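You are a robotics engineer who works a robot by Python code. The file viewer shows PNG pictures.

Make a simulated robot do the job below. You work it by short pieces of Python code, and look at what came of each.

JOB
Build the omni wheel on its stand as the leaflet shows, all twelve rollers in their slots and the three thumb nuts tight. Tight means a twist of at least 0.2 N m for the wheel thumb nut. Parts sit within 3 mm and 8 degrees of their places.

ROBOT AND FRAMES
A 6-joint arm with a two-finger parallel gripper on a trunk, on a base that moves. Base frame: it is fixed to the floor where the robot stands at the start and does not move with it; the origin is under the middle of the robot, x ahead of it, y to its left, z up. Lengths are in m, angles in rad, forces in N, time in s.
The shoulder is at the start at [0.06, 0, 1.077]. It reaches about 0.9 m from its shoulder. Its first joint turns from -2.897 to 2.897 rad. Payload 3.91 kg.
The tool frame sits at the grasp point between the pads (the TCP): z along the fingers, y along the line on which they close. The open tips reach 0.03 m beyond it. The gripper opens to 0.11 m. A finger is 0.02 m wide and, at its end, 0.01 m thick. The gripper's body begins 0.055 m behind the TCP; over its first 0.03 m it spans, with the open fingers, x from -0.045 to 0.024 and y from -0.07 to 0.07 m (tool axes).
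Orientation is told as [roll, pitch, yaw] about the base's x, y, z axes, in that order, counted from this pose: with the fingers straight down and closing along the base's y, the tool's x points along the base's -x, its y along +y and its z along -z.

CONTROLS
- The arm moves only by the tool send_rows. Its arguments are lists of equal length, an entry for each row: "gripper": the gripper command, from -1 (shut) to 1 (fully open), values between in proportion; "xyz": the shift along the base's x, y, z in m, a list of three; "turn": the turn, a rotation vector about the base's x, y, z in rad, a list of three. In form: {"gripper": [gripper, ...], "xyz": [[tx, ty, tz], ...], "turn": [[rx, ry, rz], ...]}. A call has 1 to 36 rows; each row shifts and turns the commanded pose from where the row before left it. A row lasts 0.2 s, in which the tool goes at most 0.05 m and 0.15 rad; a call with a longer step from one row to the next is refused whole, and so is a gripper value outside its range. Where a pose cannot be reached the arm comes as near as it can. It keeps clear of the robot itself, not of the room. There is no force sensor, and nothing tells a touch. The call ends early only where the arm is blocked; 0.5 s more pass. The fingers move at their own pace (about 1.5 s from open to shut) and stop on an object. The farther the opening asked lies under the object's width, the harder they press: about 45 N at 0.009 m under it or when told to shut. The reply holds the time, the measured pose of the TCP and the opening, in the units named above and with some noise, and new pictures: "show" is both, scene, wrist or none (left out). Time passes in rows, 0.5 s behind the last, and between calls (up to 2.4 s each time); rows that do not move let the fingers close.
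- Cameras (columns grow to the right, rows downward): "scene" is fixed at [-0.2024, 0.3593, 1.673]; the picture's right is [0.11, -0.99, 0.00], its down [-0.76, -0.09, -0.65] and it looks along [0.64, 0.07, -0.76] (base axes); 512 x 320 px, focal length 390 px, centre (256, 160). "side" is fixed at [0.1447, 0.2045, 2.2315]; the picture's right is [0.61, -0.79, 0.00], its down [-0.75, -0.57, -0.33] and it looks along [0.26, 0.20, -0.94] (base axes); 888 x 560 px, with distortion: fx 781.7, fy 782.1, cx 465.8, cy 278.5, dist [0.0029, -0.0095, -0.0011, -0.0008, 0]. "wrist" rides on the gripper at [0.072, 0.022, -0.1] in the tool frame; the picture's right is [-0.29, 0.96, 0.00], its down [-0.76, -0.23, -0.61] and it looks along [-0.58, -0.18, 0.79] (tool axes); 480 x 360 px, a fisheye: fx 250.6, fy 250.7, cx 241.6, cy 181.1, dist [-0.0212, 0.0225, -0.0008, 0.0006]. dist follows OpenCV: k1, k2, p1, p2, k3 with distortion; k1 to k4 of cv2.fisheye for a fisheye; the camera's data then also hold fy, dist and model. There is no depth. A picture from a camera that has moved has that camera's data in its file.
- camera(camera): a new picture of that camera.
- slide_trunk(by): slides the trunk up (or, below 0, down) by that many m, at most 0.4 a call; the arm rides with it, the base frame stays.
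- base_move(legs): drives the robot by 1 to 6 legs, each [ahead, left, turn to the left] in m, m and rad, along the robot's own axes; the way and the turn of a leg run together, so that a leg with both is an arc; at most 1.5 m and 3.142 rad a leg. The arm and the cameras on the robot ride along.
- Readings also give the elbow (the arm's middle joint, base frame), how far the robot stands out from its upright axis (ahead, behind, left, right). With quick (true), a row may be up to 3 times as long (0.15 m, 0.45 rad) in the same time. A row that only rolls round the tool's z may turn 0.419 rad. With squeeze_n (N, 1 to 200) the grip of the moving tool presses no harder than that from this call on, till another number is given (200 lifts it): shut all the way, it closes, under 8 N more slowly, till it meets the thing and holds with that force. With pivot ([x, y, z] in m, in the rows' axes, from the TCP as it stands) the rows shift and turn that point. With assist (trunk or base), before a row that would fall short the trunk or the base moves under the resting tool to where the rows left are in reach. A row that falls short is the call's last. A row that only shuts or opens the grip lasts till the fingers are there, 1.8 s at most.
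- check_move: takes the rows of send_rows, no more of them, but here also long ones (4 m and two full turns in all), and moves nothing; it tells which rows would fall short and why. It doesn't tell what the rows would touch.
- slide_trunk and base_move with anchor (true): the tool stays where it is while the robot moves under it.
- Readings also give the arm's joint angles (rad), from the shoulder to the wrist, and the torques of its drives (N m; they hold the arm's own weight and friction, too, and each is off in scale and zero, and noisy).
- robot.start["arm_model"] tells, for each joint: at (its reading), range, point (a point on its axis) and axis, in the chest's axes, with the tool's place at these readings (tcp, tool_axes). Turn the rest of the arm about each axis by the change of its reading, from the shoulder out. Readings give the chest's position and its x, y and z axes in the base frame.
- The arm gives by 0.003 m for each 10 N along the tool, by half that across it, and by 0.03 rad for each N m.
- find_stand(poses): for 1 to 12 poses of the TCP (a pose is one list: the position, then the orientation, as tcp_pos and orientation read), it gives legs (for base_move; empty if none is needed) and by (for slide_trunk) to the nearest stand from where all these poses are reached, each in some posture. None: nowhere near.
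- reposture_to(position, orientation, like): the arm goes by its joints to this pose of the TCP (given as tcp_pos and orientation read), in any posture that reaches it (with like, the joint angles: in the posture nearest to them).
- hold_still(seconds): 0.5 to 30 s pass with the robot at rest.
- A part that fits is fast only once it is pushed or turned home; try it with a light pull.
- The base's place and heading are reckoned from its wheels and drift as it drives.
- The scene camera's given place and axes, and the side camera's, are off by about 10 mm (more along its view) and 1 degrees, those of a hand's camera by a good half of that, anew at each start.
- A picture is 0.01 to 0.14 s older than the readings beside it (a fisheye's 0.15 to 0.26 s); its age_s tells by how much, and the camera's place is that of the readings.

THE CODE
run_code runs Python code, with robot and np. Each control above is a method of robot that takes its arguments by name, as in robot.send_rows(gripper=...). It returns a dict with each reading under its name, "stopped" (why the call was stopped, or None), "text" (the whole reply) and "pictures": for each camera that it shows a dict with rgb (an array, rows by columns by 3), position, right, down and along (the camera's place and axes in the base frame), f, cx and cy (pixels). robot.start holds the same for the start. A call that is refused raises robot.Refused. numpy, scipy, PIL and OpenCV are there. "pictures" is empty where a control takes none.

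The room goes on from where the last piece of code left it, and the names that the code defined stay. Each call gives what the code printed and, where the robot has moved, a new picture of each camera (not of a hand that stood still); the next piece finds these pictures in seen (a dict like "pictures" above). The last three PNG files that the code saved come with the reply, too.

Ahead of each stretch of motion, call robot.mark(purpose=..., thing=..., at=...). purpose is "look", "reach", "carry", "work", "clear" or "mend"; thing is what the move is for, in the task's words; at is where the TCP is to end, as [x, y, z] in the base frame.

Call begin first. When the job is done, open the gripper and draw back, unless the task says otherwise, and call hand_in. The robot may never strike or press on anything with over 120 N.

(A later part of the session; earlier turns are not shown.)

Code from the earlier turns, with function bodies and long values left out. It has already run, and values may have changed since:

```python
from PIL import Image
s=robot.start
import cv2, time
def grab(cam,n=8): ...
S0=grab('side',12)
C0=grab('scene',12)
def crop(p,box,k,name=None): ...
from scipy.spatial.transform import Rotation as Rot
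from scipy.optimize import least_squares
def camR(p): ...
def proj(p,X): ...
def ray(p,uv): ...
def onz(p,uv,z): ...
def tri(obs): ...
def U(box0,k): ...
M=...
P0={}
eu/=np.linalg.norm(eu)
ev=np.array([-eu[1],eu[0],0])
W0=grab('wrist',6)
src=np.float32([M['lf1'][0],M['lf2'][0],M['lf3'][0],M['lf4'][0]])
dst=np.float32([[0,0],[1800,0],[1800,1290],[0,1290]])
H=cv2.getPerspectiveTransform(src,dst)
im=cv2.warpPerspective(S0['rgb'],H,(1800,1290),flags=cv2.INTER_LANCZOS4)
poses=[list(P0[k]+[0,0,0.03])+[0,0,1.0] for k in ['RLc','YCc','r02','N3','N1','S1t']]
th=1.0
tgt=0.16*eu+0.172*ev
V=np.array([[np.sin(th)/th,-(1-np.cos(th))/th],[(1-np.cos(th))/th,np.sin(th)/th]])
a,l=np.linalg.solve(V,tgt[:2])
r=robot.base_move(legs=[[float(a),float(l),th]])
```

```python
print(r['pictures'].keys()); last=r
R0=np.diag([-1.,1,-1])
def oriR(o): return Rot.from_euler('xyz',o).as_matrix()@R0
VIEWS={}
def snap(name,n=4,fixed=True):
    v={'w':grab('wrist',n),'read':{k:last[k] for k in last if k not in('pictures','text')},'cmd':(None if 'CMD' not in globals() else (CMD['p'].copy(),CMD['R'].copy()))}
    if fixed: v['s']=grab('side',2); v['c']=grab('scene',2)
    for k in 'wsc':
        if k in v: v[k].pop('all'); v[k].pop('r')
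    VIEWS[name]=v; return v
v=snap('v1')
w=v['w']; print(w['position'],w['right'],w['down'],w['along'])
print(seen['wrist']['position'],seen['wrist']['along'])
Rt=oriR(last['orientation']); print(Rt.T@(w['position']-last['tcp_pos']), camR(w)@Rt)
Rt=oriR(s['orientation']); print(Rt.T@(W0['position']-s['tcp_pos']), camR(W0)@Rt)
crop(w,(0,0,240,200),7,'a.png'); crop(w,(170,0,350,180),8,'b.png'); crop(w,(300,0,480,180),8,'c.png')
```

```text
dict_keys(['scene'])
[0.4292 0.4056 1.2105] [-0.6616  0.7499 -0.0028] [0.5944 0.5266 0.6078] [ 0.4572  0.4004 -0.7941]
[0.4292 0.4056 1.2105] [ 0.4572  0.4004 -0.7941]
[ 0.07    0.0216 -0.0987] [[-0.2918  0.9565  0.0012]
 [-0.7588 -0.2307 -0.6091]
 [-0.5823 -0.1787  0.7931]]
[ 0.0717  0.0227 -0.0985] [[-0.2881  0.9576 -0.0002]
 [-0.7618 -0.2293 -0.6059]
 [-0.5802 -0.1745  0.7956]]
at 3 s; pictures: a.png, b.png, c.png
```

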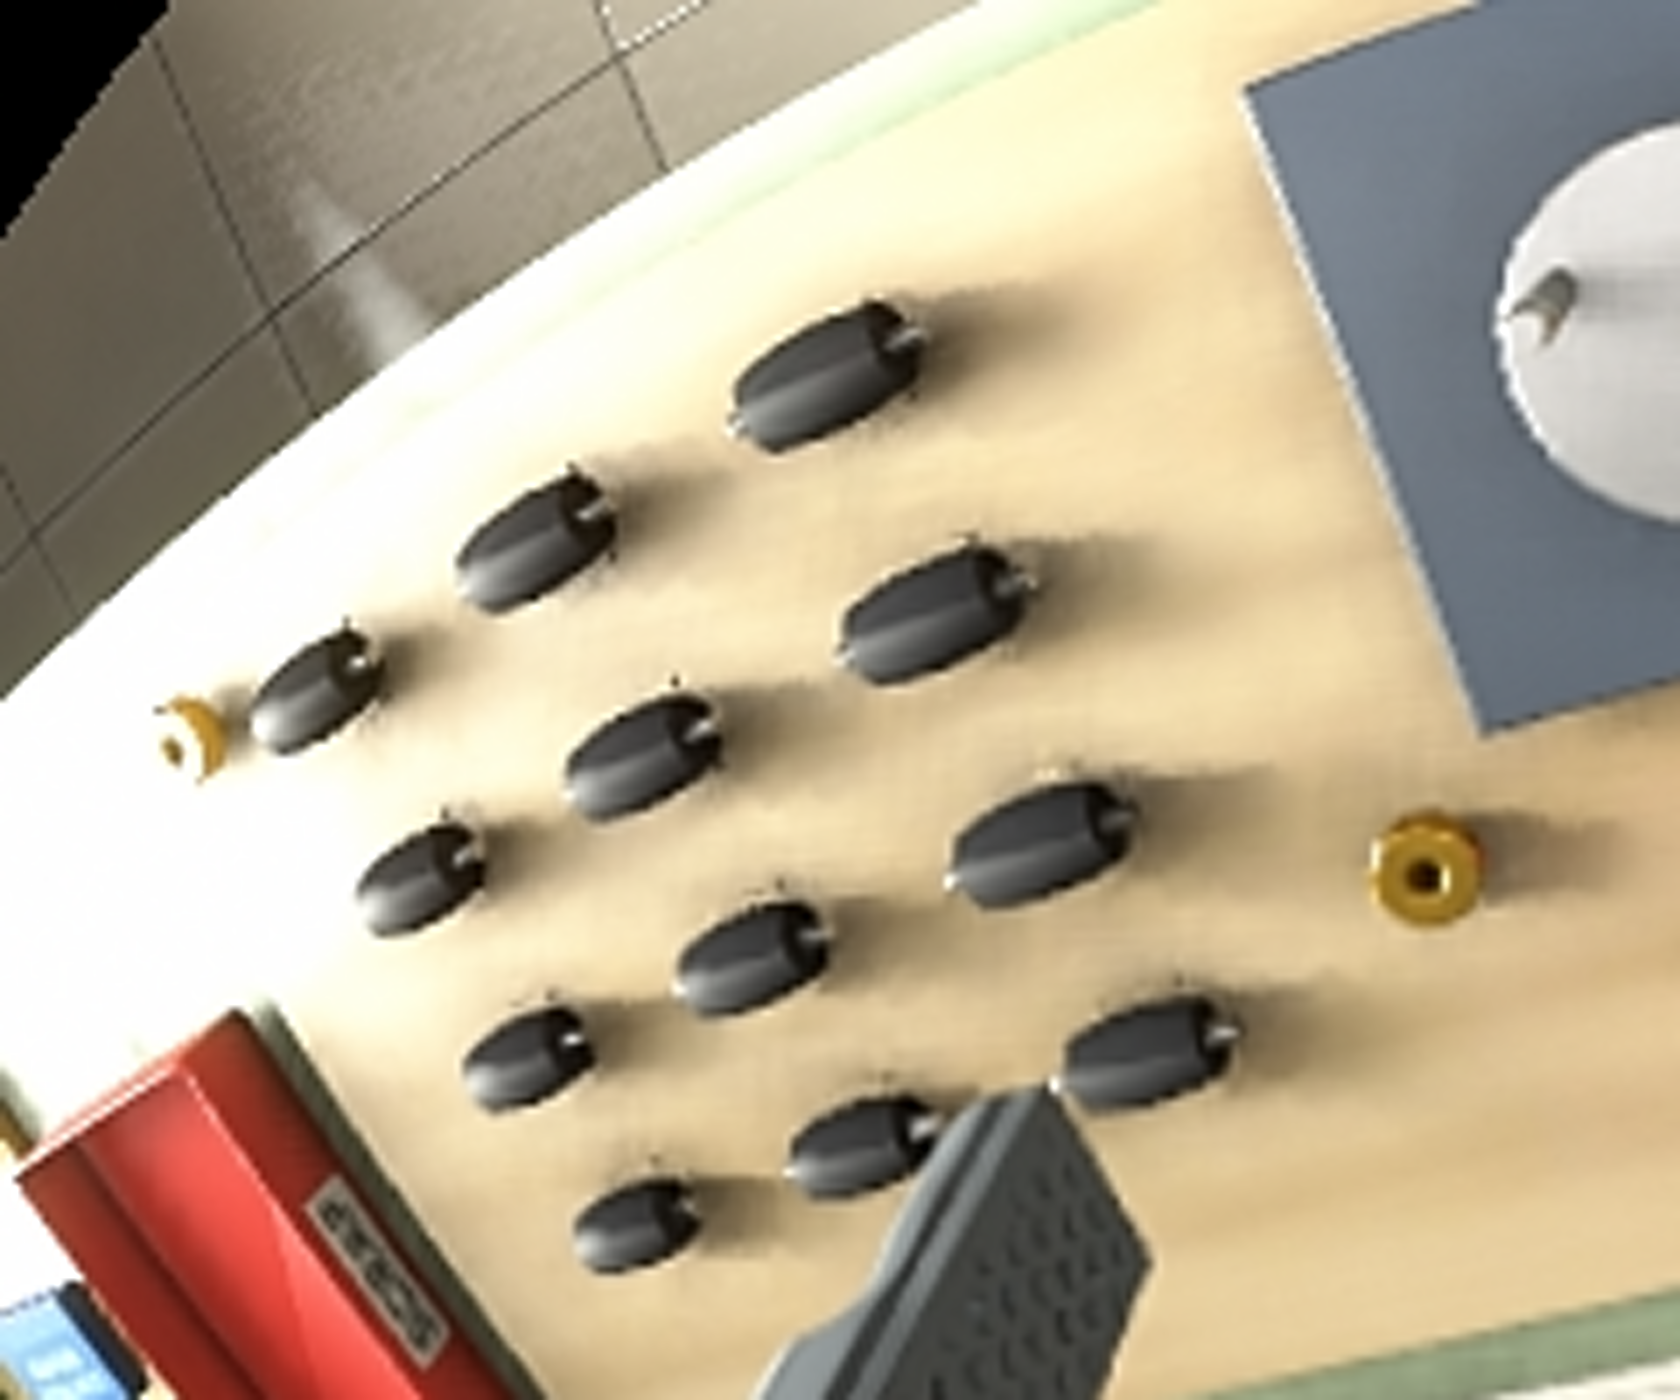

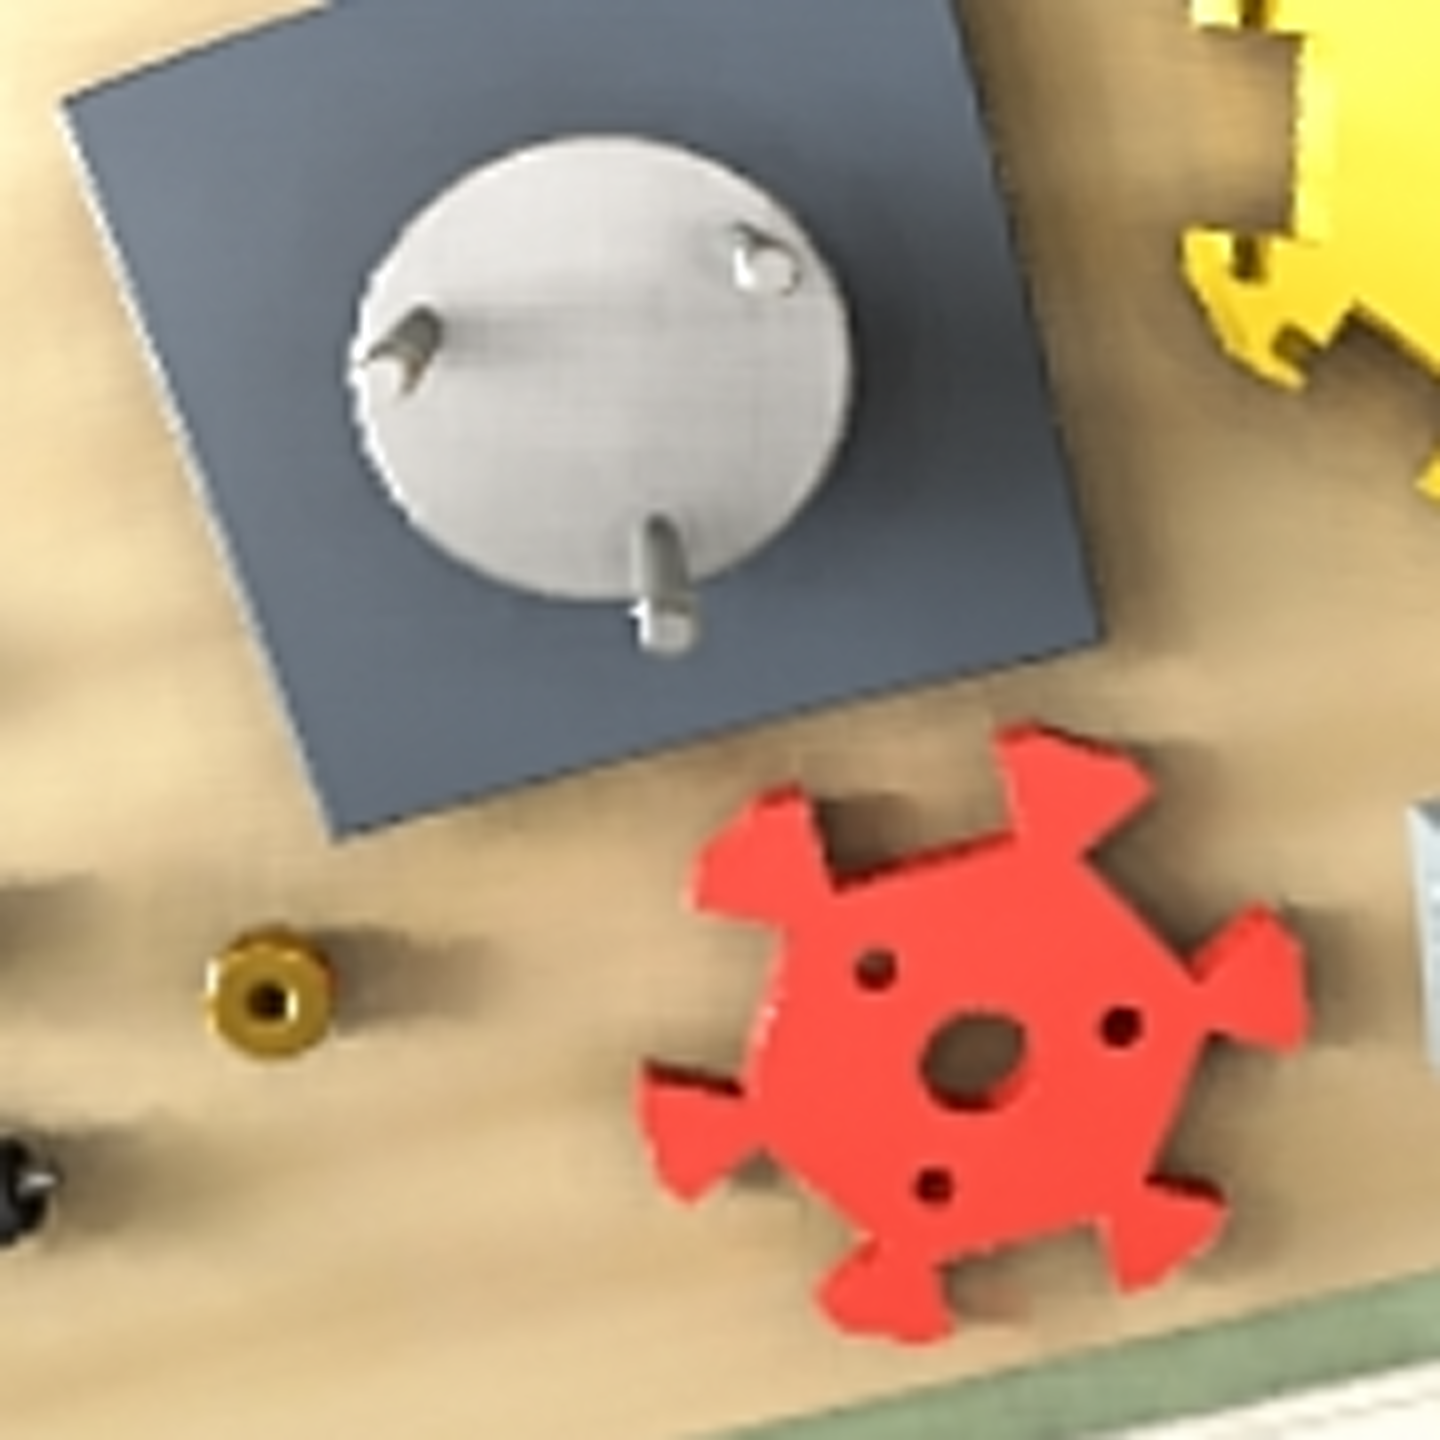

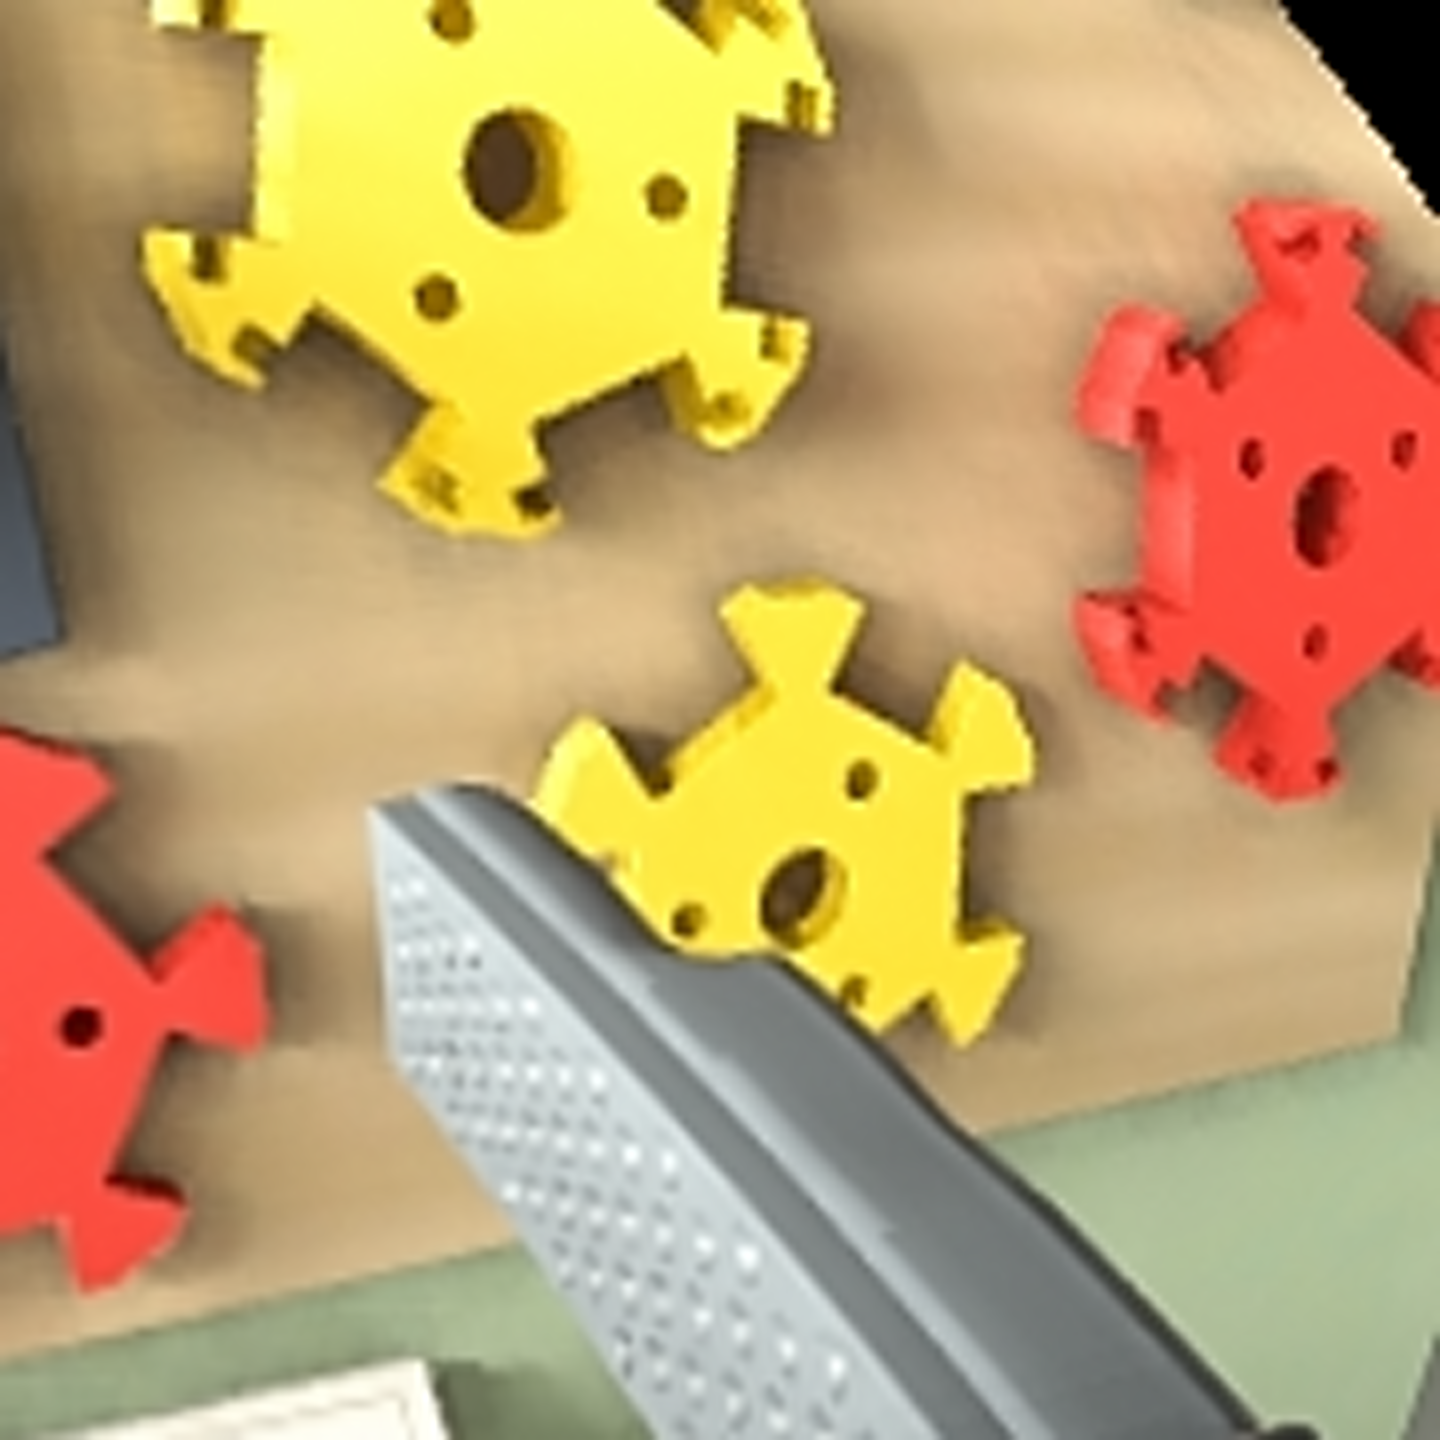

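```python
wa=U((0,0),7); wb=U((170,0),8); wc=U((300,0),8)
OBS={'side':{k:v[0] for k,v in M.items()},'scene':{k:v[1] for k,v in M.items()}}
OBS['v1']={'B3':wb(60,103),'B2':wb(335,843),'B1':wb(1105,638),'N2':wb(267,1000),'RCc':wb(975,1062),'RC1':wb(934,1186),'RC2':wb(876,970),'RC3':wb(1121,1027),
'S1t':wb(668,625),'S2t':wb(383,380),'S3t':wb(770,268),'S1b':wb(655,535),'S2b':wb(420,325),'S3b':wb(748,245),
'YLc':wc(520,170),'YL1':wc(437,297),'YL2':wc(452,20),'YL3':wc(665,196),'YCc':wc(805,898),'YC3':wc(861,779),'YC2':wc(686,919),
'RLc':wc(1327,517),'RL2':wc(1252,459),'RL3':wc(1404,450),'RL1':wc(1315,643),
'r30':wa(830,376),'r31':wa(537,541),'r32':wa(318,692),'r20':wa(934,615),'r21':wa(643,758),'r22':wa(421,878),'r10':wa(1042,846),'r11':wa(754,958),'r12':wa(530,1058),'r00':wa(1148,1052),'r02':wa(637,1225),'N3':wa(173,750),'bd2':wc(1400,1037)}
# nominal mount in tool frame
Rm=np.array([[-0.2900,0.9570,0.0],[-0.7603,-0.2300,-0.6075],[-0.5812,-0.1765,0.7944]]); u_,_,vt_=np.linalg.svd(Rm); Rm=u_@vt_
tm=np.array([0.072,0.022,-0.1])
def mkcam(p,R,t):
    q={k:p[k] for k in p if k in('f','fy','cx','cy','dist','model','rgb')}; q['right'],q['down'],q['along']=R; q['position']=np.array(t); return q
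toolcam=mkcam(w,Rm,tm)
FC=np.array([[0.01,-0.055,0.03],[-0.01,-0.055,0.03],[0.01,0.055,0.03],[-0.01,0.055,0.03]])
FO=np.array([wa(1045,1088),wa(1152,1262),wc(370,808),wc(388,1052)])
print(proj(toolcam,FC)); print(FO)
for i in range(4):
    d=ray(toolcam,FO[i])[0]; print(tm+d*(FC[i,1]-tm[1])/d[1], tm+d*(0.03-tm[2])/d[2])
for k in ['S1t','RCc','YLc','RLc','r30']: print(k,proj(w,P0[k]),OBS['v1'][k])
crop(W0,(70,140,190,280),10,'a.png'); crop(W0,(330,80,480,220),10,'b.png')
```

```text
[[154.5024 159.0245]
 [167.9486 182.7228]
 [328.2414 112.1916]
 [331.9886 141.5593]]
[[148.7857 154.9286]
 [164.0714 179.7857]
 [345.75   100.5   ]
 [348.     131.    ]]
[ 0.0157 -0.055   0.0263] [ 0.014  -0.0573  0.03  ]
[-0.0054 -0.055   0.0275] [-0.0069 -0.0565  0.03  ]
[ 0.0298  0.055  -0.0038] [0.0149 0.0666 0.03  ]
[ 0.0143  0.055  -0.0028] [-0.0052  0.0661  0.03  ]
S1t [[256.5084  89.2561]] [253.     77.625]
RCc [[291.148  137.1634]] [291.375 132.25 ]
YLc [[359.1281  34.3779]] [364.5   20.75]
RLc [[453.4392  72.4559]] [465.375  64.125]
r30 [[132.6674  63.504 ]] [118.0714  53.2143]
at 3 s; pictures: a.png, b.png
```

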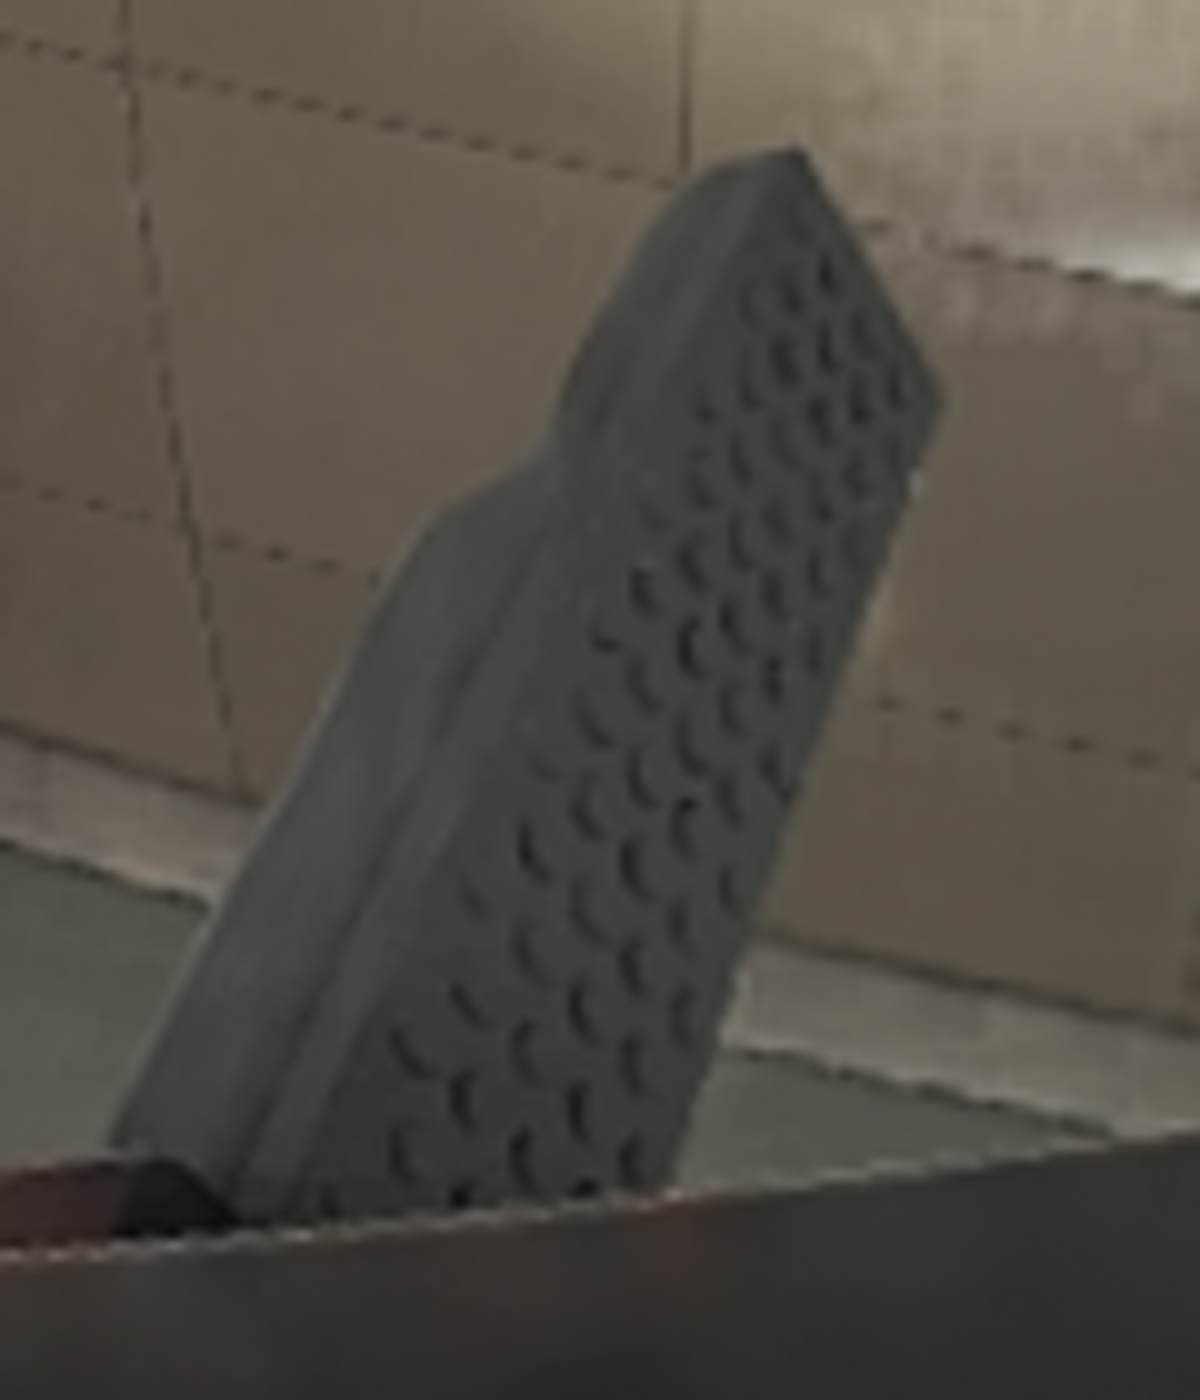

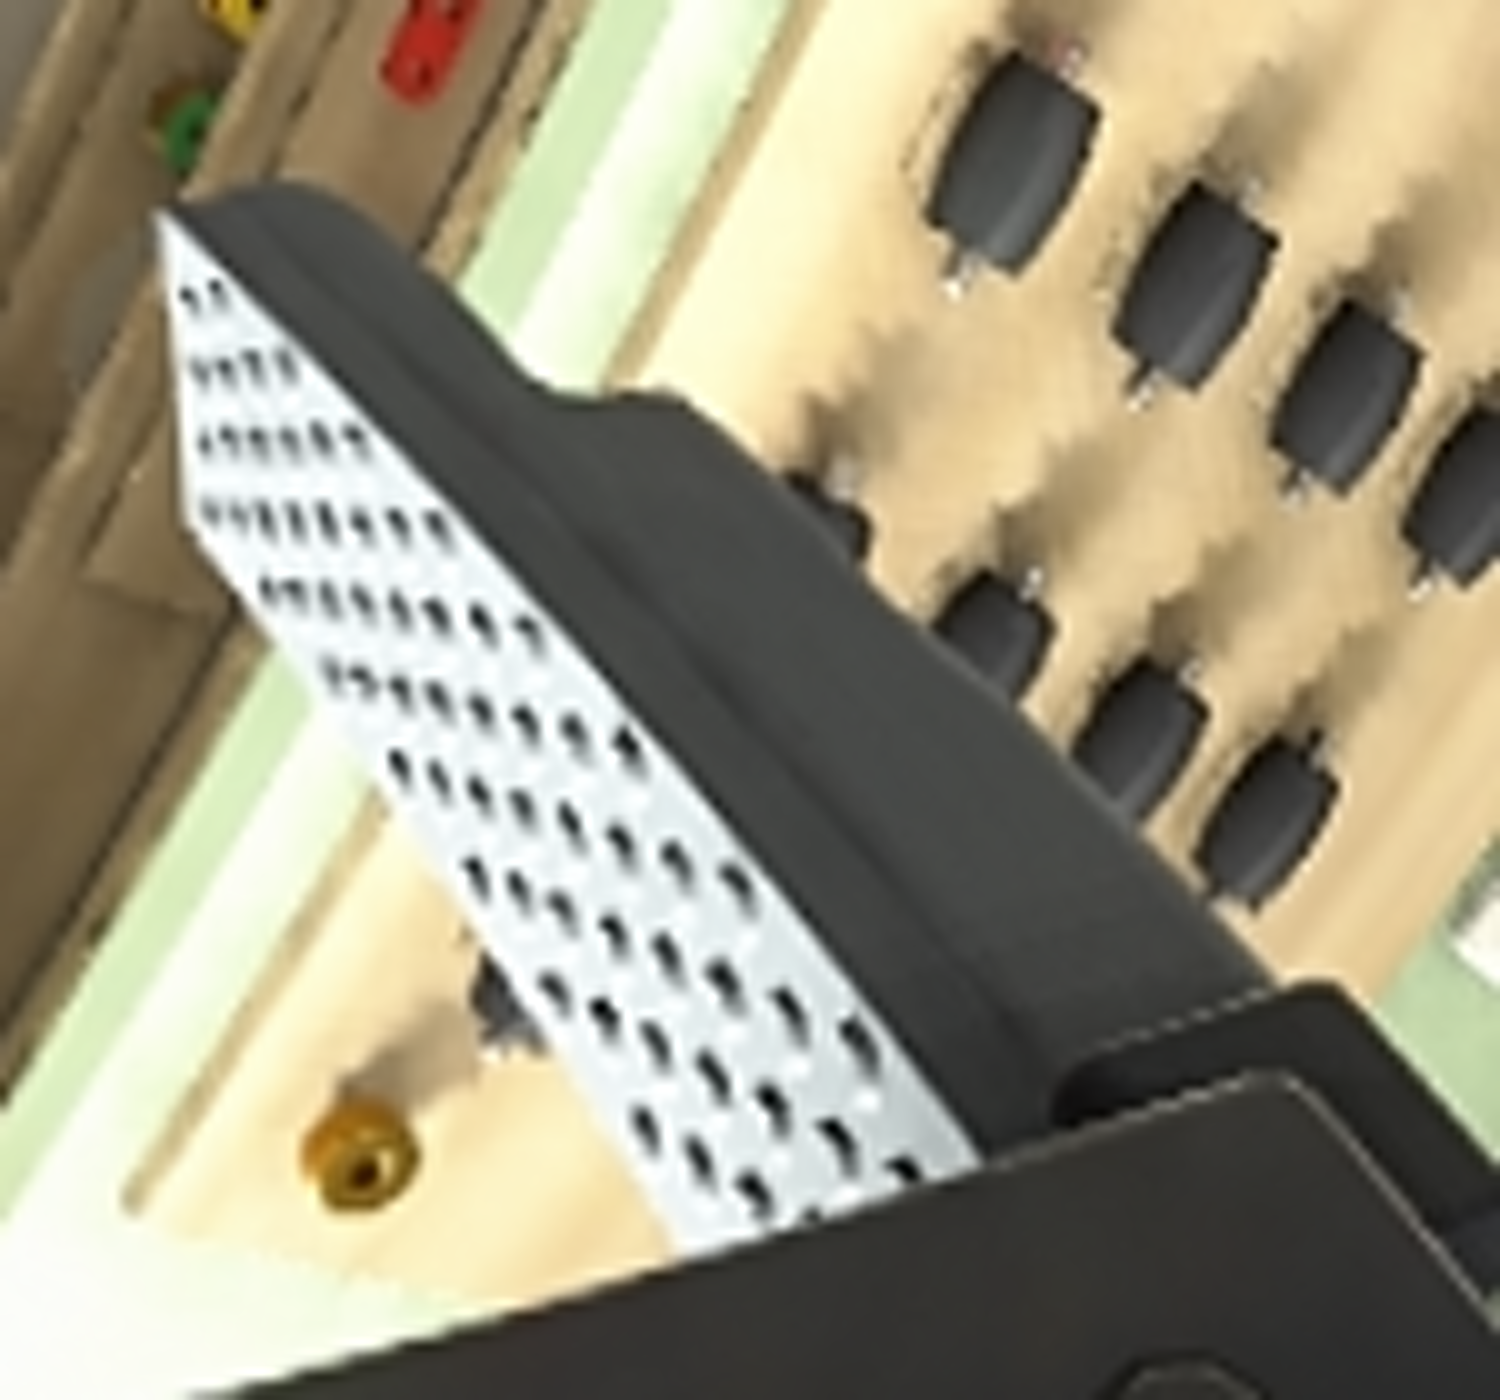

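```python
def toolpose(w):
    # tool pose implied by the picture's camera data and the nominal mount
    Rt=camR(w).T@Rm; return np.array(w['position'])-Rt@tm, Rt
fa=U((70,140),10); fb=U((330,80),10)
FO=np.array([fa(797,146),fa(946,398),fb(155,208),fb(186,520)]); print(FO)
OBS['v0']={'r30':fb(1012,165),'r20':fb(1196,286),'r10':fb(1346,398),'r11':fb(1141,745),'r01':fb(1267,820),'N3':fb(365,1168),'bd1':fb(135,1218),'B3':np.array([1339/3-.5,118/3-.5])}
VIEWS['v0']={'w':W0}
class Par:
    def __init__(s): s.names=[]; s.x0=[]; s.sig=[]; s.sl={}
    def add(s,n,x,sig=None):
        x=np.atleast_1d(np.array(x,float)); i=len(s.x0); s.sl[n]=slice(i,i+len(x)); s.x0+=list(x)
        s.sig+=list(np.broadcast_to(np.inf if sig is None else sig,x.shape))
    def get(s,x): return {n:x[sl] for n,sl in s.sl.items()}
    def prior(s,x): 
        sg=np.array(s.sig); m=np.isfinite(sg); return ((x-np.array(s.x0))/sg)[m]
def pert(p,d):
    R=camR(p); return mkcam(p,Rot.from_rotvec(d[3:]).as_matrix()@R, np.array(p['position'])+R.T@d[:3])
def ang(a): return np.array([np.cos(a),np.sin(a),0])
PL=['RL','YC','YL','RC']
def pts(g):
    X={}
    for k in PL:
        c=g[k][:3]; X[k+'c']=c
        for i in range(3): X[k+str(i+1)]=c+g['rh'][0]*ang(g[k][3]-i*2*np.pi/3)
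    for i in range(3):
        b=np.r_[g['ST'][:2],0]+g['rh'][0]*ang(g['ST'][2]-i*2*np.pi/3)
        X['S%dt'%(i+1)]=b+[0,0,g['zs'][0]]; X['S%db'%(i+1)]=b+[0,0,g['zs'][1]]
    for i in range(4):
        X['B%d'%(i+1)]=np.r_[g['ST'][:2],g['zs'][2]]+g['bs'][0]*ang(g['ST'][2]+g['bs'][1]+np.pi/4-i*np.pi/2)
    for k in M:
        if k[0]=='r': X[k]=np.r_[g[k],g['zr']]
        if k[0]=='N': X[k]=np.r_[g[k],g['zn']]
        if k[:2]=='bd': X[k]=np.r_[g[k],g['zb']]
        if k[:2]=='lf': X[k]=g[k]
    return X
def BA(verbose=True):
    pr=Par()
    pr.add('he',np.zeros(6),[.006,.006,.012,.01,.01,.01]); pr.add('side',np.zeros(6),[.015,.015,.03,.02,.02,.02]); pr.add('scene',np.zeros(6),[.015,.015,.03,.02,.02,.02])
    pr.add('v0',np.zeros(3),[.005,.005,.01]); pr.add('fin',[0.01,0.03],[.001,.002])
    for k in PL: pr.add(k,np.r_[P0[k+'c'],np.arctan2(*(P0[k+'1']-P0[k+'c'])[1::-1])])
    pr.add('rh',0.031); pr.add('ST',[0.468,0.454,1.0]); pr.add('zs',[0.9,0.84,0.812]); pr.add('bs',[0.106,0]); pr.add('zr',0.81); pr.add('zn',0.81); pr.add('zb',0.79)
    for k in M:
        if k[0] in 'rN' or k[:2]=='bd': pr.add(k,P0[k][:2])
        if k[:2]=='lf': pr.add(k,P0[k])
    for n in OBS:
        if n[0]=='v' and n!='v0': pr.add('d'+n,np.zeros(6),[.0003]*3+[.001]*3)
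    def cams(g):
        C={'side':pert(S0,g['side']),'scene':pert(C0,g['scene'])}
        for n in OBS:
            if n[0]=='v':
                c=pert(VIEWS[n]['w'],g['he'])
                if n=='v0':
                    Rz=Rot.from_rotvec([0,0,g['v0'][2]]).as_matrix(); c=mkcam(c,camR(c)@Rz.T,Rz@c['position']+np.r_[g['v0'][:2],0])
                else: c=pert(c,g['d'+n])
                C[n]=c
        return C
    def res(x,rep=False):
        g=pr.get(x); X=pts(g); C=cams(g); out=[pr.prior(x)]
        for n,o in OBS.items():
            ks=list(o); e=proj(C[n],np.array([X[k] for k in ks]))-np.array([o[k] for k in ks])
            sg=np.array([0.25 if k[:2] in PL else 0.6 for k in ks])[:,None]
            if rep: print(n,'rms',np.sqrt((e**2).mean()).round(2),{k:ee.round(1) for k,ee in zip(ks,e) if np.abs(ee).max()>0.8})
            out.append((e/sg).ravel())
        F=FC.copy(); F[:,0]=np.sign(FC[:,0])*g['fin'][0]; F[:,2]=g['fin'][1]
        e=proj(pert(toolcam,g['he']),F)-FO
        if rep: print('fin',e.round(2).ravel())
        out.append(e.ravel()/0.4)
        return np.concatenate(out)
    sol=least_squares(res,np.array(pr.x0),x_scale=0.01,loss='soft_l1',f_scale=2)
    g=pr.get(sol.x); sd=pr.get(np.sqrt(np.diag(np.linalg.inv(sol.jac.T@sol.jac))))
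    if verbose:
        res(sol.x,True)
        for k in g:
            if k[0] not in 'rl' or k=='rh': print(k,g[k],sd[k])
    return g,pts(g),cams(g)
G,X,CAM=BA()
```

```text
[[149.2 154.1]
 [164.1 179.3]
 [345.  100.3]
 [348.1 131.5]]
side rms 0.18 {}
scene rms 0.18 {'bd2': array([-0.3, -0.8])}
v1 rms 0.28 {'B2': array([ 0.1, -0.9]), 'S3b': array([-1.5, -0.3])}
v0 rms 0.32 {'r11': array([-0.8,  0.2])}
fin [ 0.13  0.02 -0.16 -0.16 -0.08 -0.08  0.1   0.24]
he [-0.002   0.0008  0.0182  0.0092  0.0074 -0.0052] [0.0004 0.0013 0.0016 0.0038 0.0024 0.0018]
side [ 0.0018 -0.0024 -0.0072  0.0024 -0.0061 -0.0005] [0.0054 0.0066 0.0141 0.0048 0.0038 0.0024]
scene [-0.0137 -0.0056 -0.0149 -0.0058 -0.0271 -0.0037] [0.0035 0.0057 0.0102 0.0046 0.0033 0.003 ]
v0 [ 0.0008  0.0011 -0.0044] [0.0023 0.0045 0.0048]
fin [0.0094 0.0299] [0.0001 0.0019]
RL [0.1879 0.7189 0.8412 0.9958] [0.0032 0.0043 0.0052 0.0065]
YC [0.3563 0.7037 0.8332 1.5182] [0.0014 0.004  0.0052 0.0071]
YL [0.3181 0.5344 0.8415 0.2353] [0.0016 0.0019 0.0051 0.0058]
RC [0.5244 0.5911 0.8337 0.5053] [0.0017 0.0026 0.0051 0.0064]
rh [0.0304] [0.0004]
ST [0.4683 0.4403 1.0004] [0.0009 0.0009 0.0086]
zs [0.9221 0.8595 0.833 ] [0.0043 0.0049 0.005 ]
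bs [0.1063 0.0013] [0.0014 0.0089]
zr [0.837] [0.005]
zn [0.8389] [0.0053]
zb [0.8221] [0.0057]
N2 [0.6064 0.4731] [0.0027 0.0015]
N3 [0.7905 0.153 ] [0.005  0.0035]
N1 [0.1393 0.5973] [0.0038 0.0029]
bd1 [0.8038 0.1049] [0.0053 0.0041]
bd2 [0.2072 0.8952] [0.0032 0.0067]
dv1 [-0.     -0.      0.      0.      0.      0.0002] [0.0003 0.0003 0.0003 0.001  0.001  0.001 ]
at 3 s; pictures: none, as the robot has not moved
```

```python
def Rz(a): return Rot.from_rotvec([0,0,a]).as_matrix()
def wrap(a,p=2*np.pi): return (a+p/2)%p-p/2
def g_of(wd): return float(np.clip(2*wd/0.11-1,-1,1))
p_,R_=toolpose(VIEWS['v1']['w']); print(p_,Rot.from_matrix(R_@R0).as_euler('xyz'))
CMD={'p':p_.copy(),'yaw':float(Rot.from_matrix(R_@R0).as_euler('xyz')[2]),'g':1.0,'tilt':np.zeros(2)}
def cmdR(): return Rot.from_rotvec(np.r_[CMD['tilt'],0]).as_matrix()@Rz(CMD['yaw'])@R0
CMD['R']=cmdR()
LOG=[]
def send(P,Y,Gs,**kw):
    """absolute commanded positions P, yaws Y, grips Gs -> rows"""
    global last
    P=np.array(P,float); Y=np.array(Y,float)
    dP=np.diff(np.vstack([CMD['p'],P]),axis=0); dY=np.diff(np.r_[CMD['yaw'],Y])
    for i in range(0,len(P),36):
        sl=slice(i,i+36)
        r=robot.send_rows(gripper=[float(g) for g in Gs[sl]],xyz=dP[sl].tolist(),turn=[[0.,0.,float(a)] for a in dY[sl]],show='wrist',**kw)
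        last=r; j=min(i+36,len(P))-1
        CMD['p']=P[j].copy(); CMD['yaw']=float(Y[j]); CMD['g']=float(Gs[j]); CMD['R']=cmdR()
        pw,Rw=toolpose(r['pictures']['wrist'])
        LOG.append(dict(cmd=CMD['p'].copy(),yaw=CMD['yaw'],g=CMD['g'],cam=(pw,Rw),r={k:r[k] for k in r if k not in('pictures','text')}))
        if r['stopped']: print('STOPPED',r['stopped'],r['text']); raise RuntimeError('stopped')
    return r
def status():
    L=LOG[-1]; pw,Rw=L['cam']; r=L['r']
    print('t',r['time_s'],'cmd',L['cmd'],round(L['yaw'],4),'| cam-cmd mm',((pw-L['cmd'])*1e3).round(2),'rot mrad',(Rot.from_matrix(Rw@CMD['R'].T).as_rotvec()*1e3).round(1),'| read-cmd',((np.array(r['tcp_pos'])-L['cmd'])*1e3).round(1),'grip',r['grip_width'])
    print('   q',r['joint angles'],'tau',r['joint torques'],'chest z',r['chest position'][2])
def path(wps,v=0.22,wv=0.70,acc=0.55,blend=0.04,vend=None,dend=0.0):
    """wps: list of (pos,yaw,grip). Smooth corner-blended path sampled at 0.2 s. vend/dend: slower over the last dend metres."""
    Q=[np.r_[CMD['p'],CMD['yaw'],CMD['g']]]+[np.r_[w[0],w[1],w[2]] for w in wps]
    def L(a,b): return max(np.linalg.norm(b[:3]-a[:3]),abs(b[3]-a[3])*v/wv,1e-6)
    D=[Q[0]]
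    for i in range(1,len(Q)-1):
        a,b,c=Q[i-1:i+2]; l1,l2=L(a,b),L(b,c); d=min(blend,l1*0.5,l2*0.5)
        A=b+(a-b)*d/l1; C=b+(c-b)*d/l2
        for t in np.linspace(0,1,9): D.append((1-t)**2*A+2*t*(1-t)*b+t*t*C)
    D.append(Q[-1]); D=np.array(D)
    s=np.r_[0,np.cumsum([L(D[i],D[i+1]) for i in range(len(D)-1)])]; S=s[-1]
    ss=np.linspace(0,S,400); vm=np.minimum(v,np.minimum(np.sqrt(2*acc*ss+0.02**2),np.sqrt(2*acc*(S-ss)+0.02**2)))
    if vend: vm=np.minimum(vm,np.sqrt(vend**2+2*acc*np.maximum(0,S-dend-ss)))
    tt=np.r_[0,np.cumsum(np.diff(ss)/(0.5*(vm[1:]+vm[:-1])))]; n=max(1,int(np.ceil(tt[-1]/0.2)))
    sq=np.interp(np.arange(1,n+1)/n*tt[-1],tt,ss)
    return np.array([np.interp(sq,s,D[:,k]) for k in range(5)]).T
def go(wps,hold=0,kw={},**k):
    A=path(wps,**k)
    if hold: A=np.vstack([A]+[A[-1:]]*hold)
    r=send(A[:,:3],A[:,3],A[:,4],**kw); status(); return r
def mark(purpose,thing,at): robot.mark(purpose=purpose,thing=thing,at=[round(float(a),4) for a in at])
pre=np.r_[G['RL'][:2],0.925]
mid=CMD['p']+(pre-CMD['p'])*0.5
mark('reach','red slotted wheel plate',np.r_[G['RL'][:2],0.86])
go([(mid,1.0,1.0)],hold=1)
v=snap('v2'); print(toolpose(v['w'])[0])
def overlay(name,cam,Xs,box=(0,0,480,360),k=3,lines=()):
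    im=crop(cam,box,k).copy()
    for n,x in Xs.items():
        u=(proj(cam,x)[0]+0.5-box[:2])*k
        if 0<u[0]<im.shape[1] and 0<u[1]<im.shape[0]: cv2.drawMarker(im,(int(u[0]),int(u[1])),(0,255,255),cv2.MARKER_CROSS,10,1)
    for Ln in lines:
        u=(proj(cam,Ln)+0.5-box[:2])*k
        cv2.polylines(im,[np.round(u*16).astype(np.int32)],False,(0,255,255),1,cv2.LINE_AA,4)
    Image.fromarray(im).save(name)
overlay('a.png',pert(v['w'],G['he']),X,k=4)
```

```text
[0.486  0.4551 1.1105] [-0.0025  0.0003  1.0171]
t 5.2 cmd [0.3369 0.587  1.0178] 1.0 | cam-cmd mm [ 0.62 -3.53  0.63] rot mrad [-1.2 -4.4 -0.1] | read-cmd [ 0.2 -3.9  0.6] grip 0.1099
   q [-0.386, 0.606, 0.0, 1.401, -0.005, 1.134, 0.405] tau [0.36, -14.61, 0.35, -6.9, -0.12, -0.12, 0.06] chest z 1.0748
[0.3376 0.5835 1.0184]
at 5 s; pictures: scene, wrist, side, a.png
```

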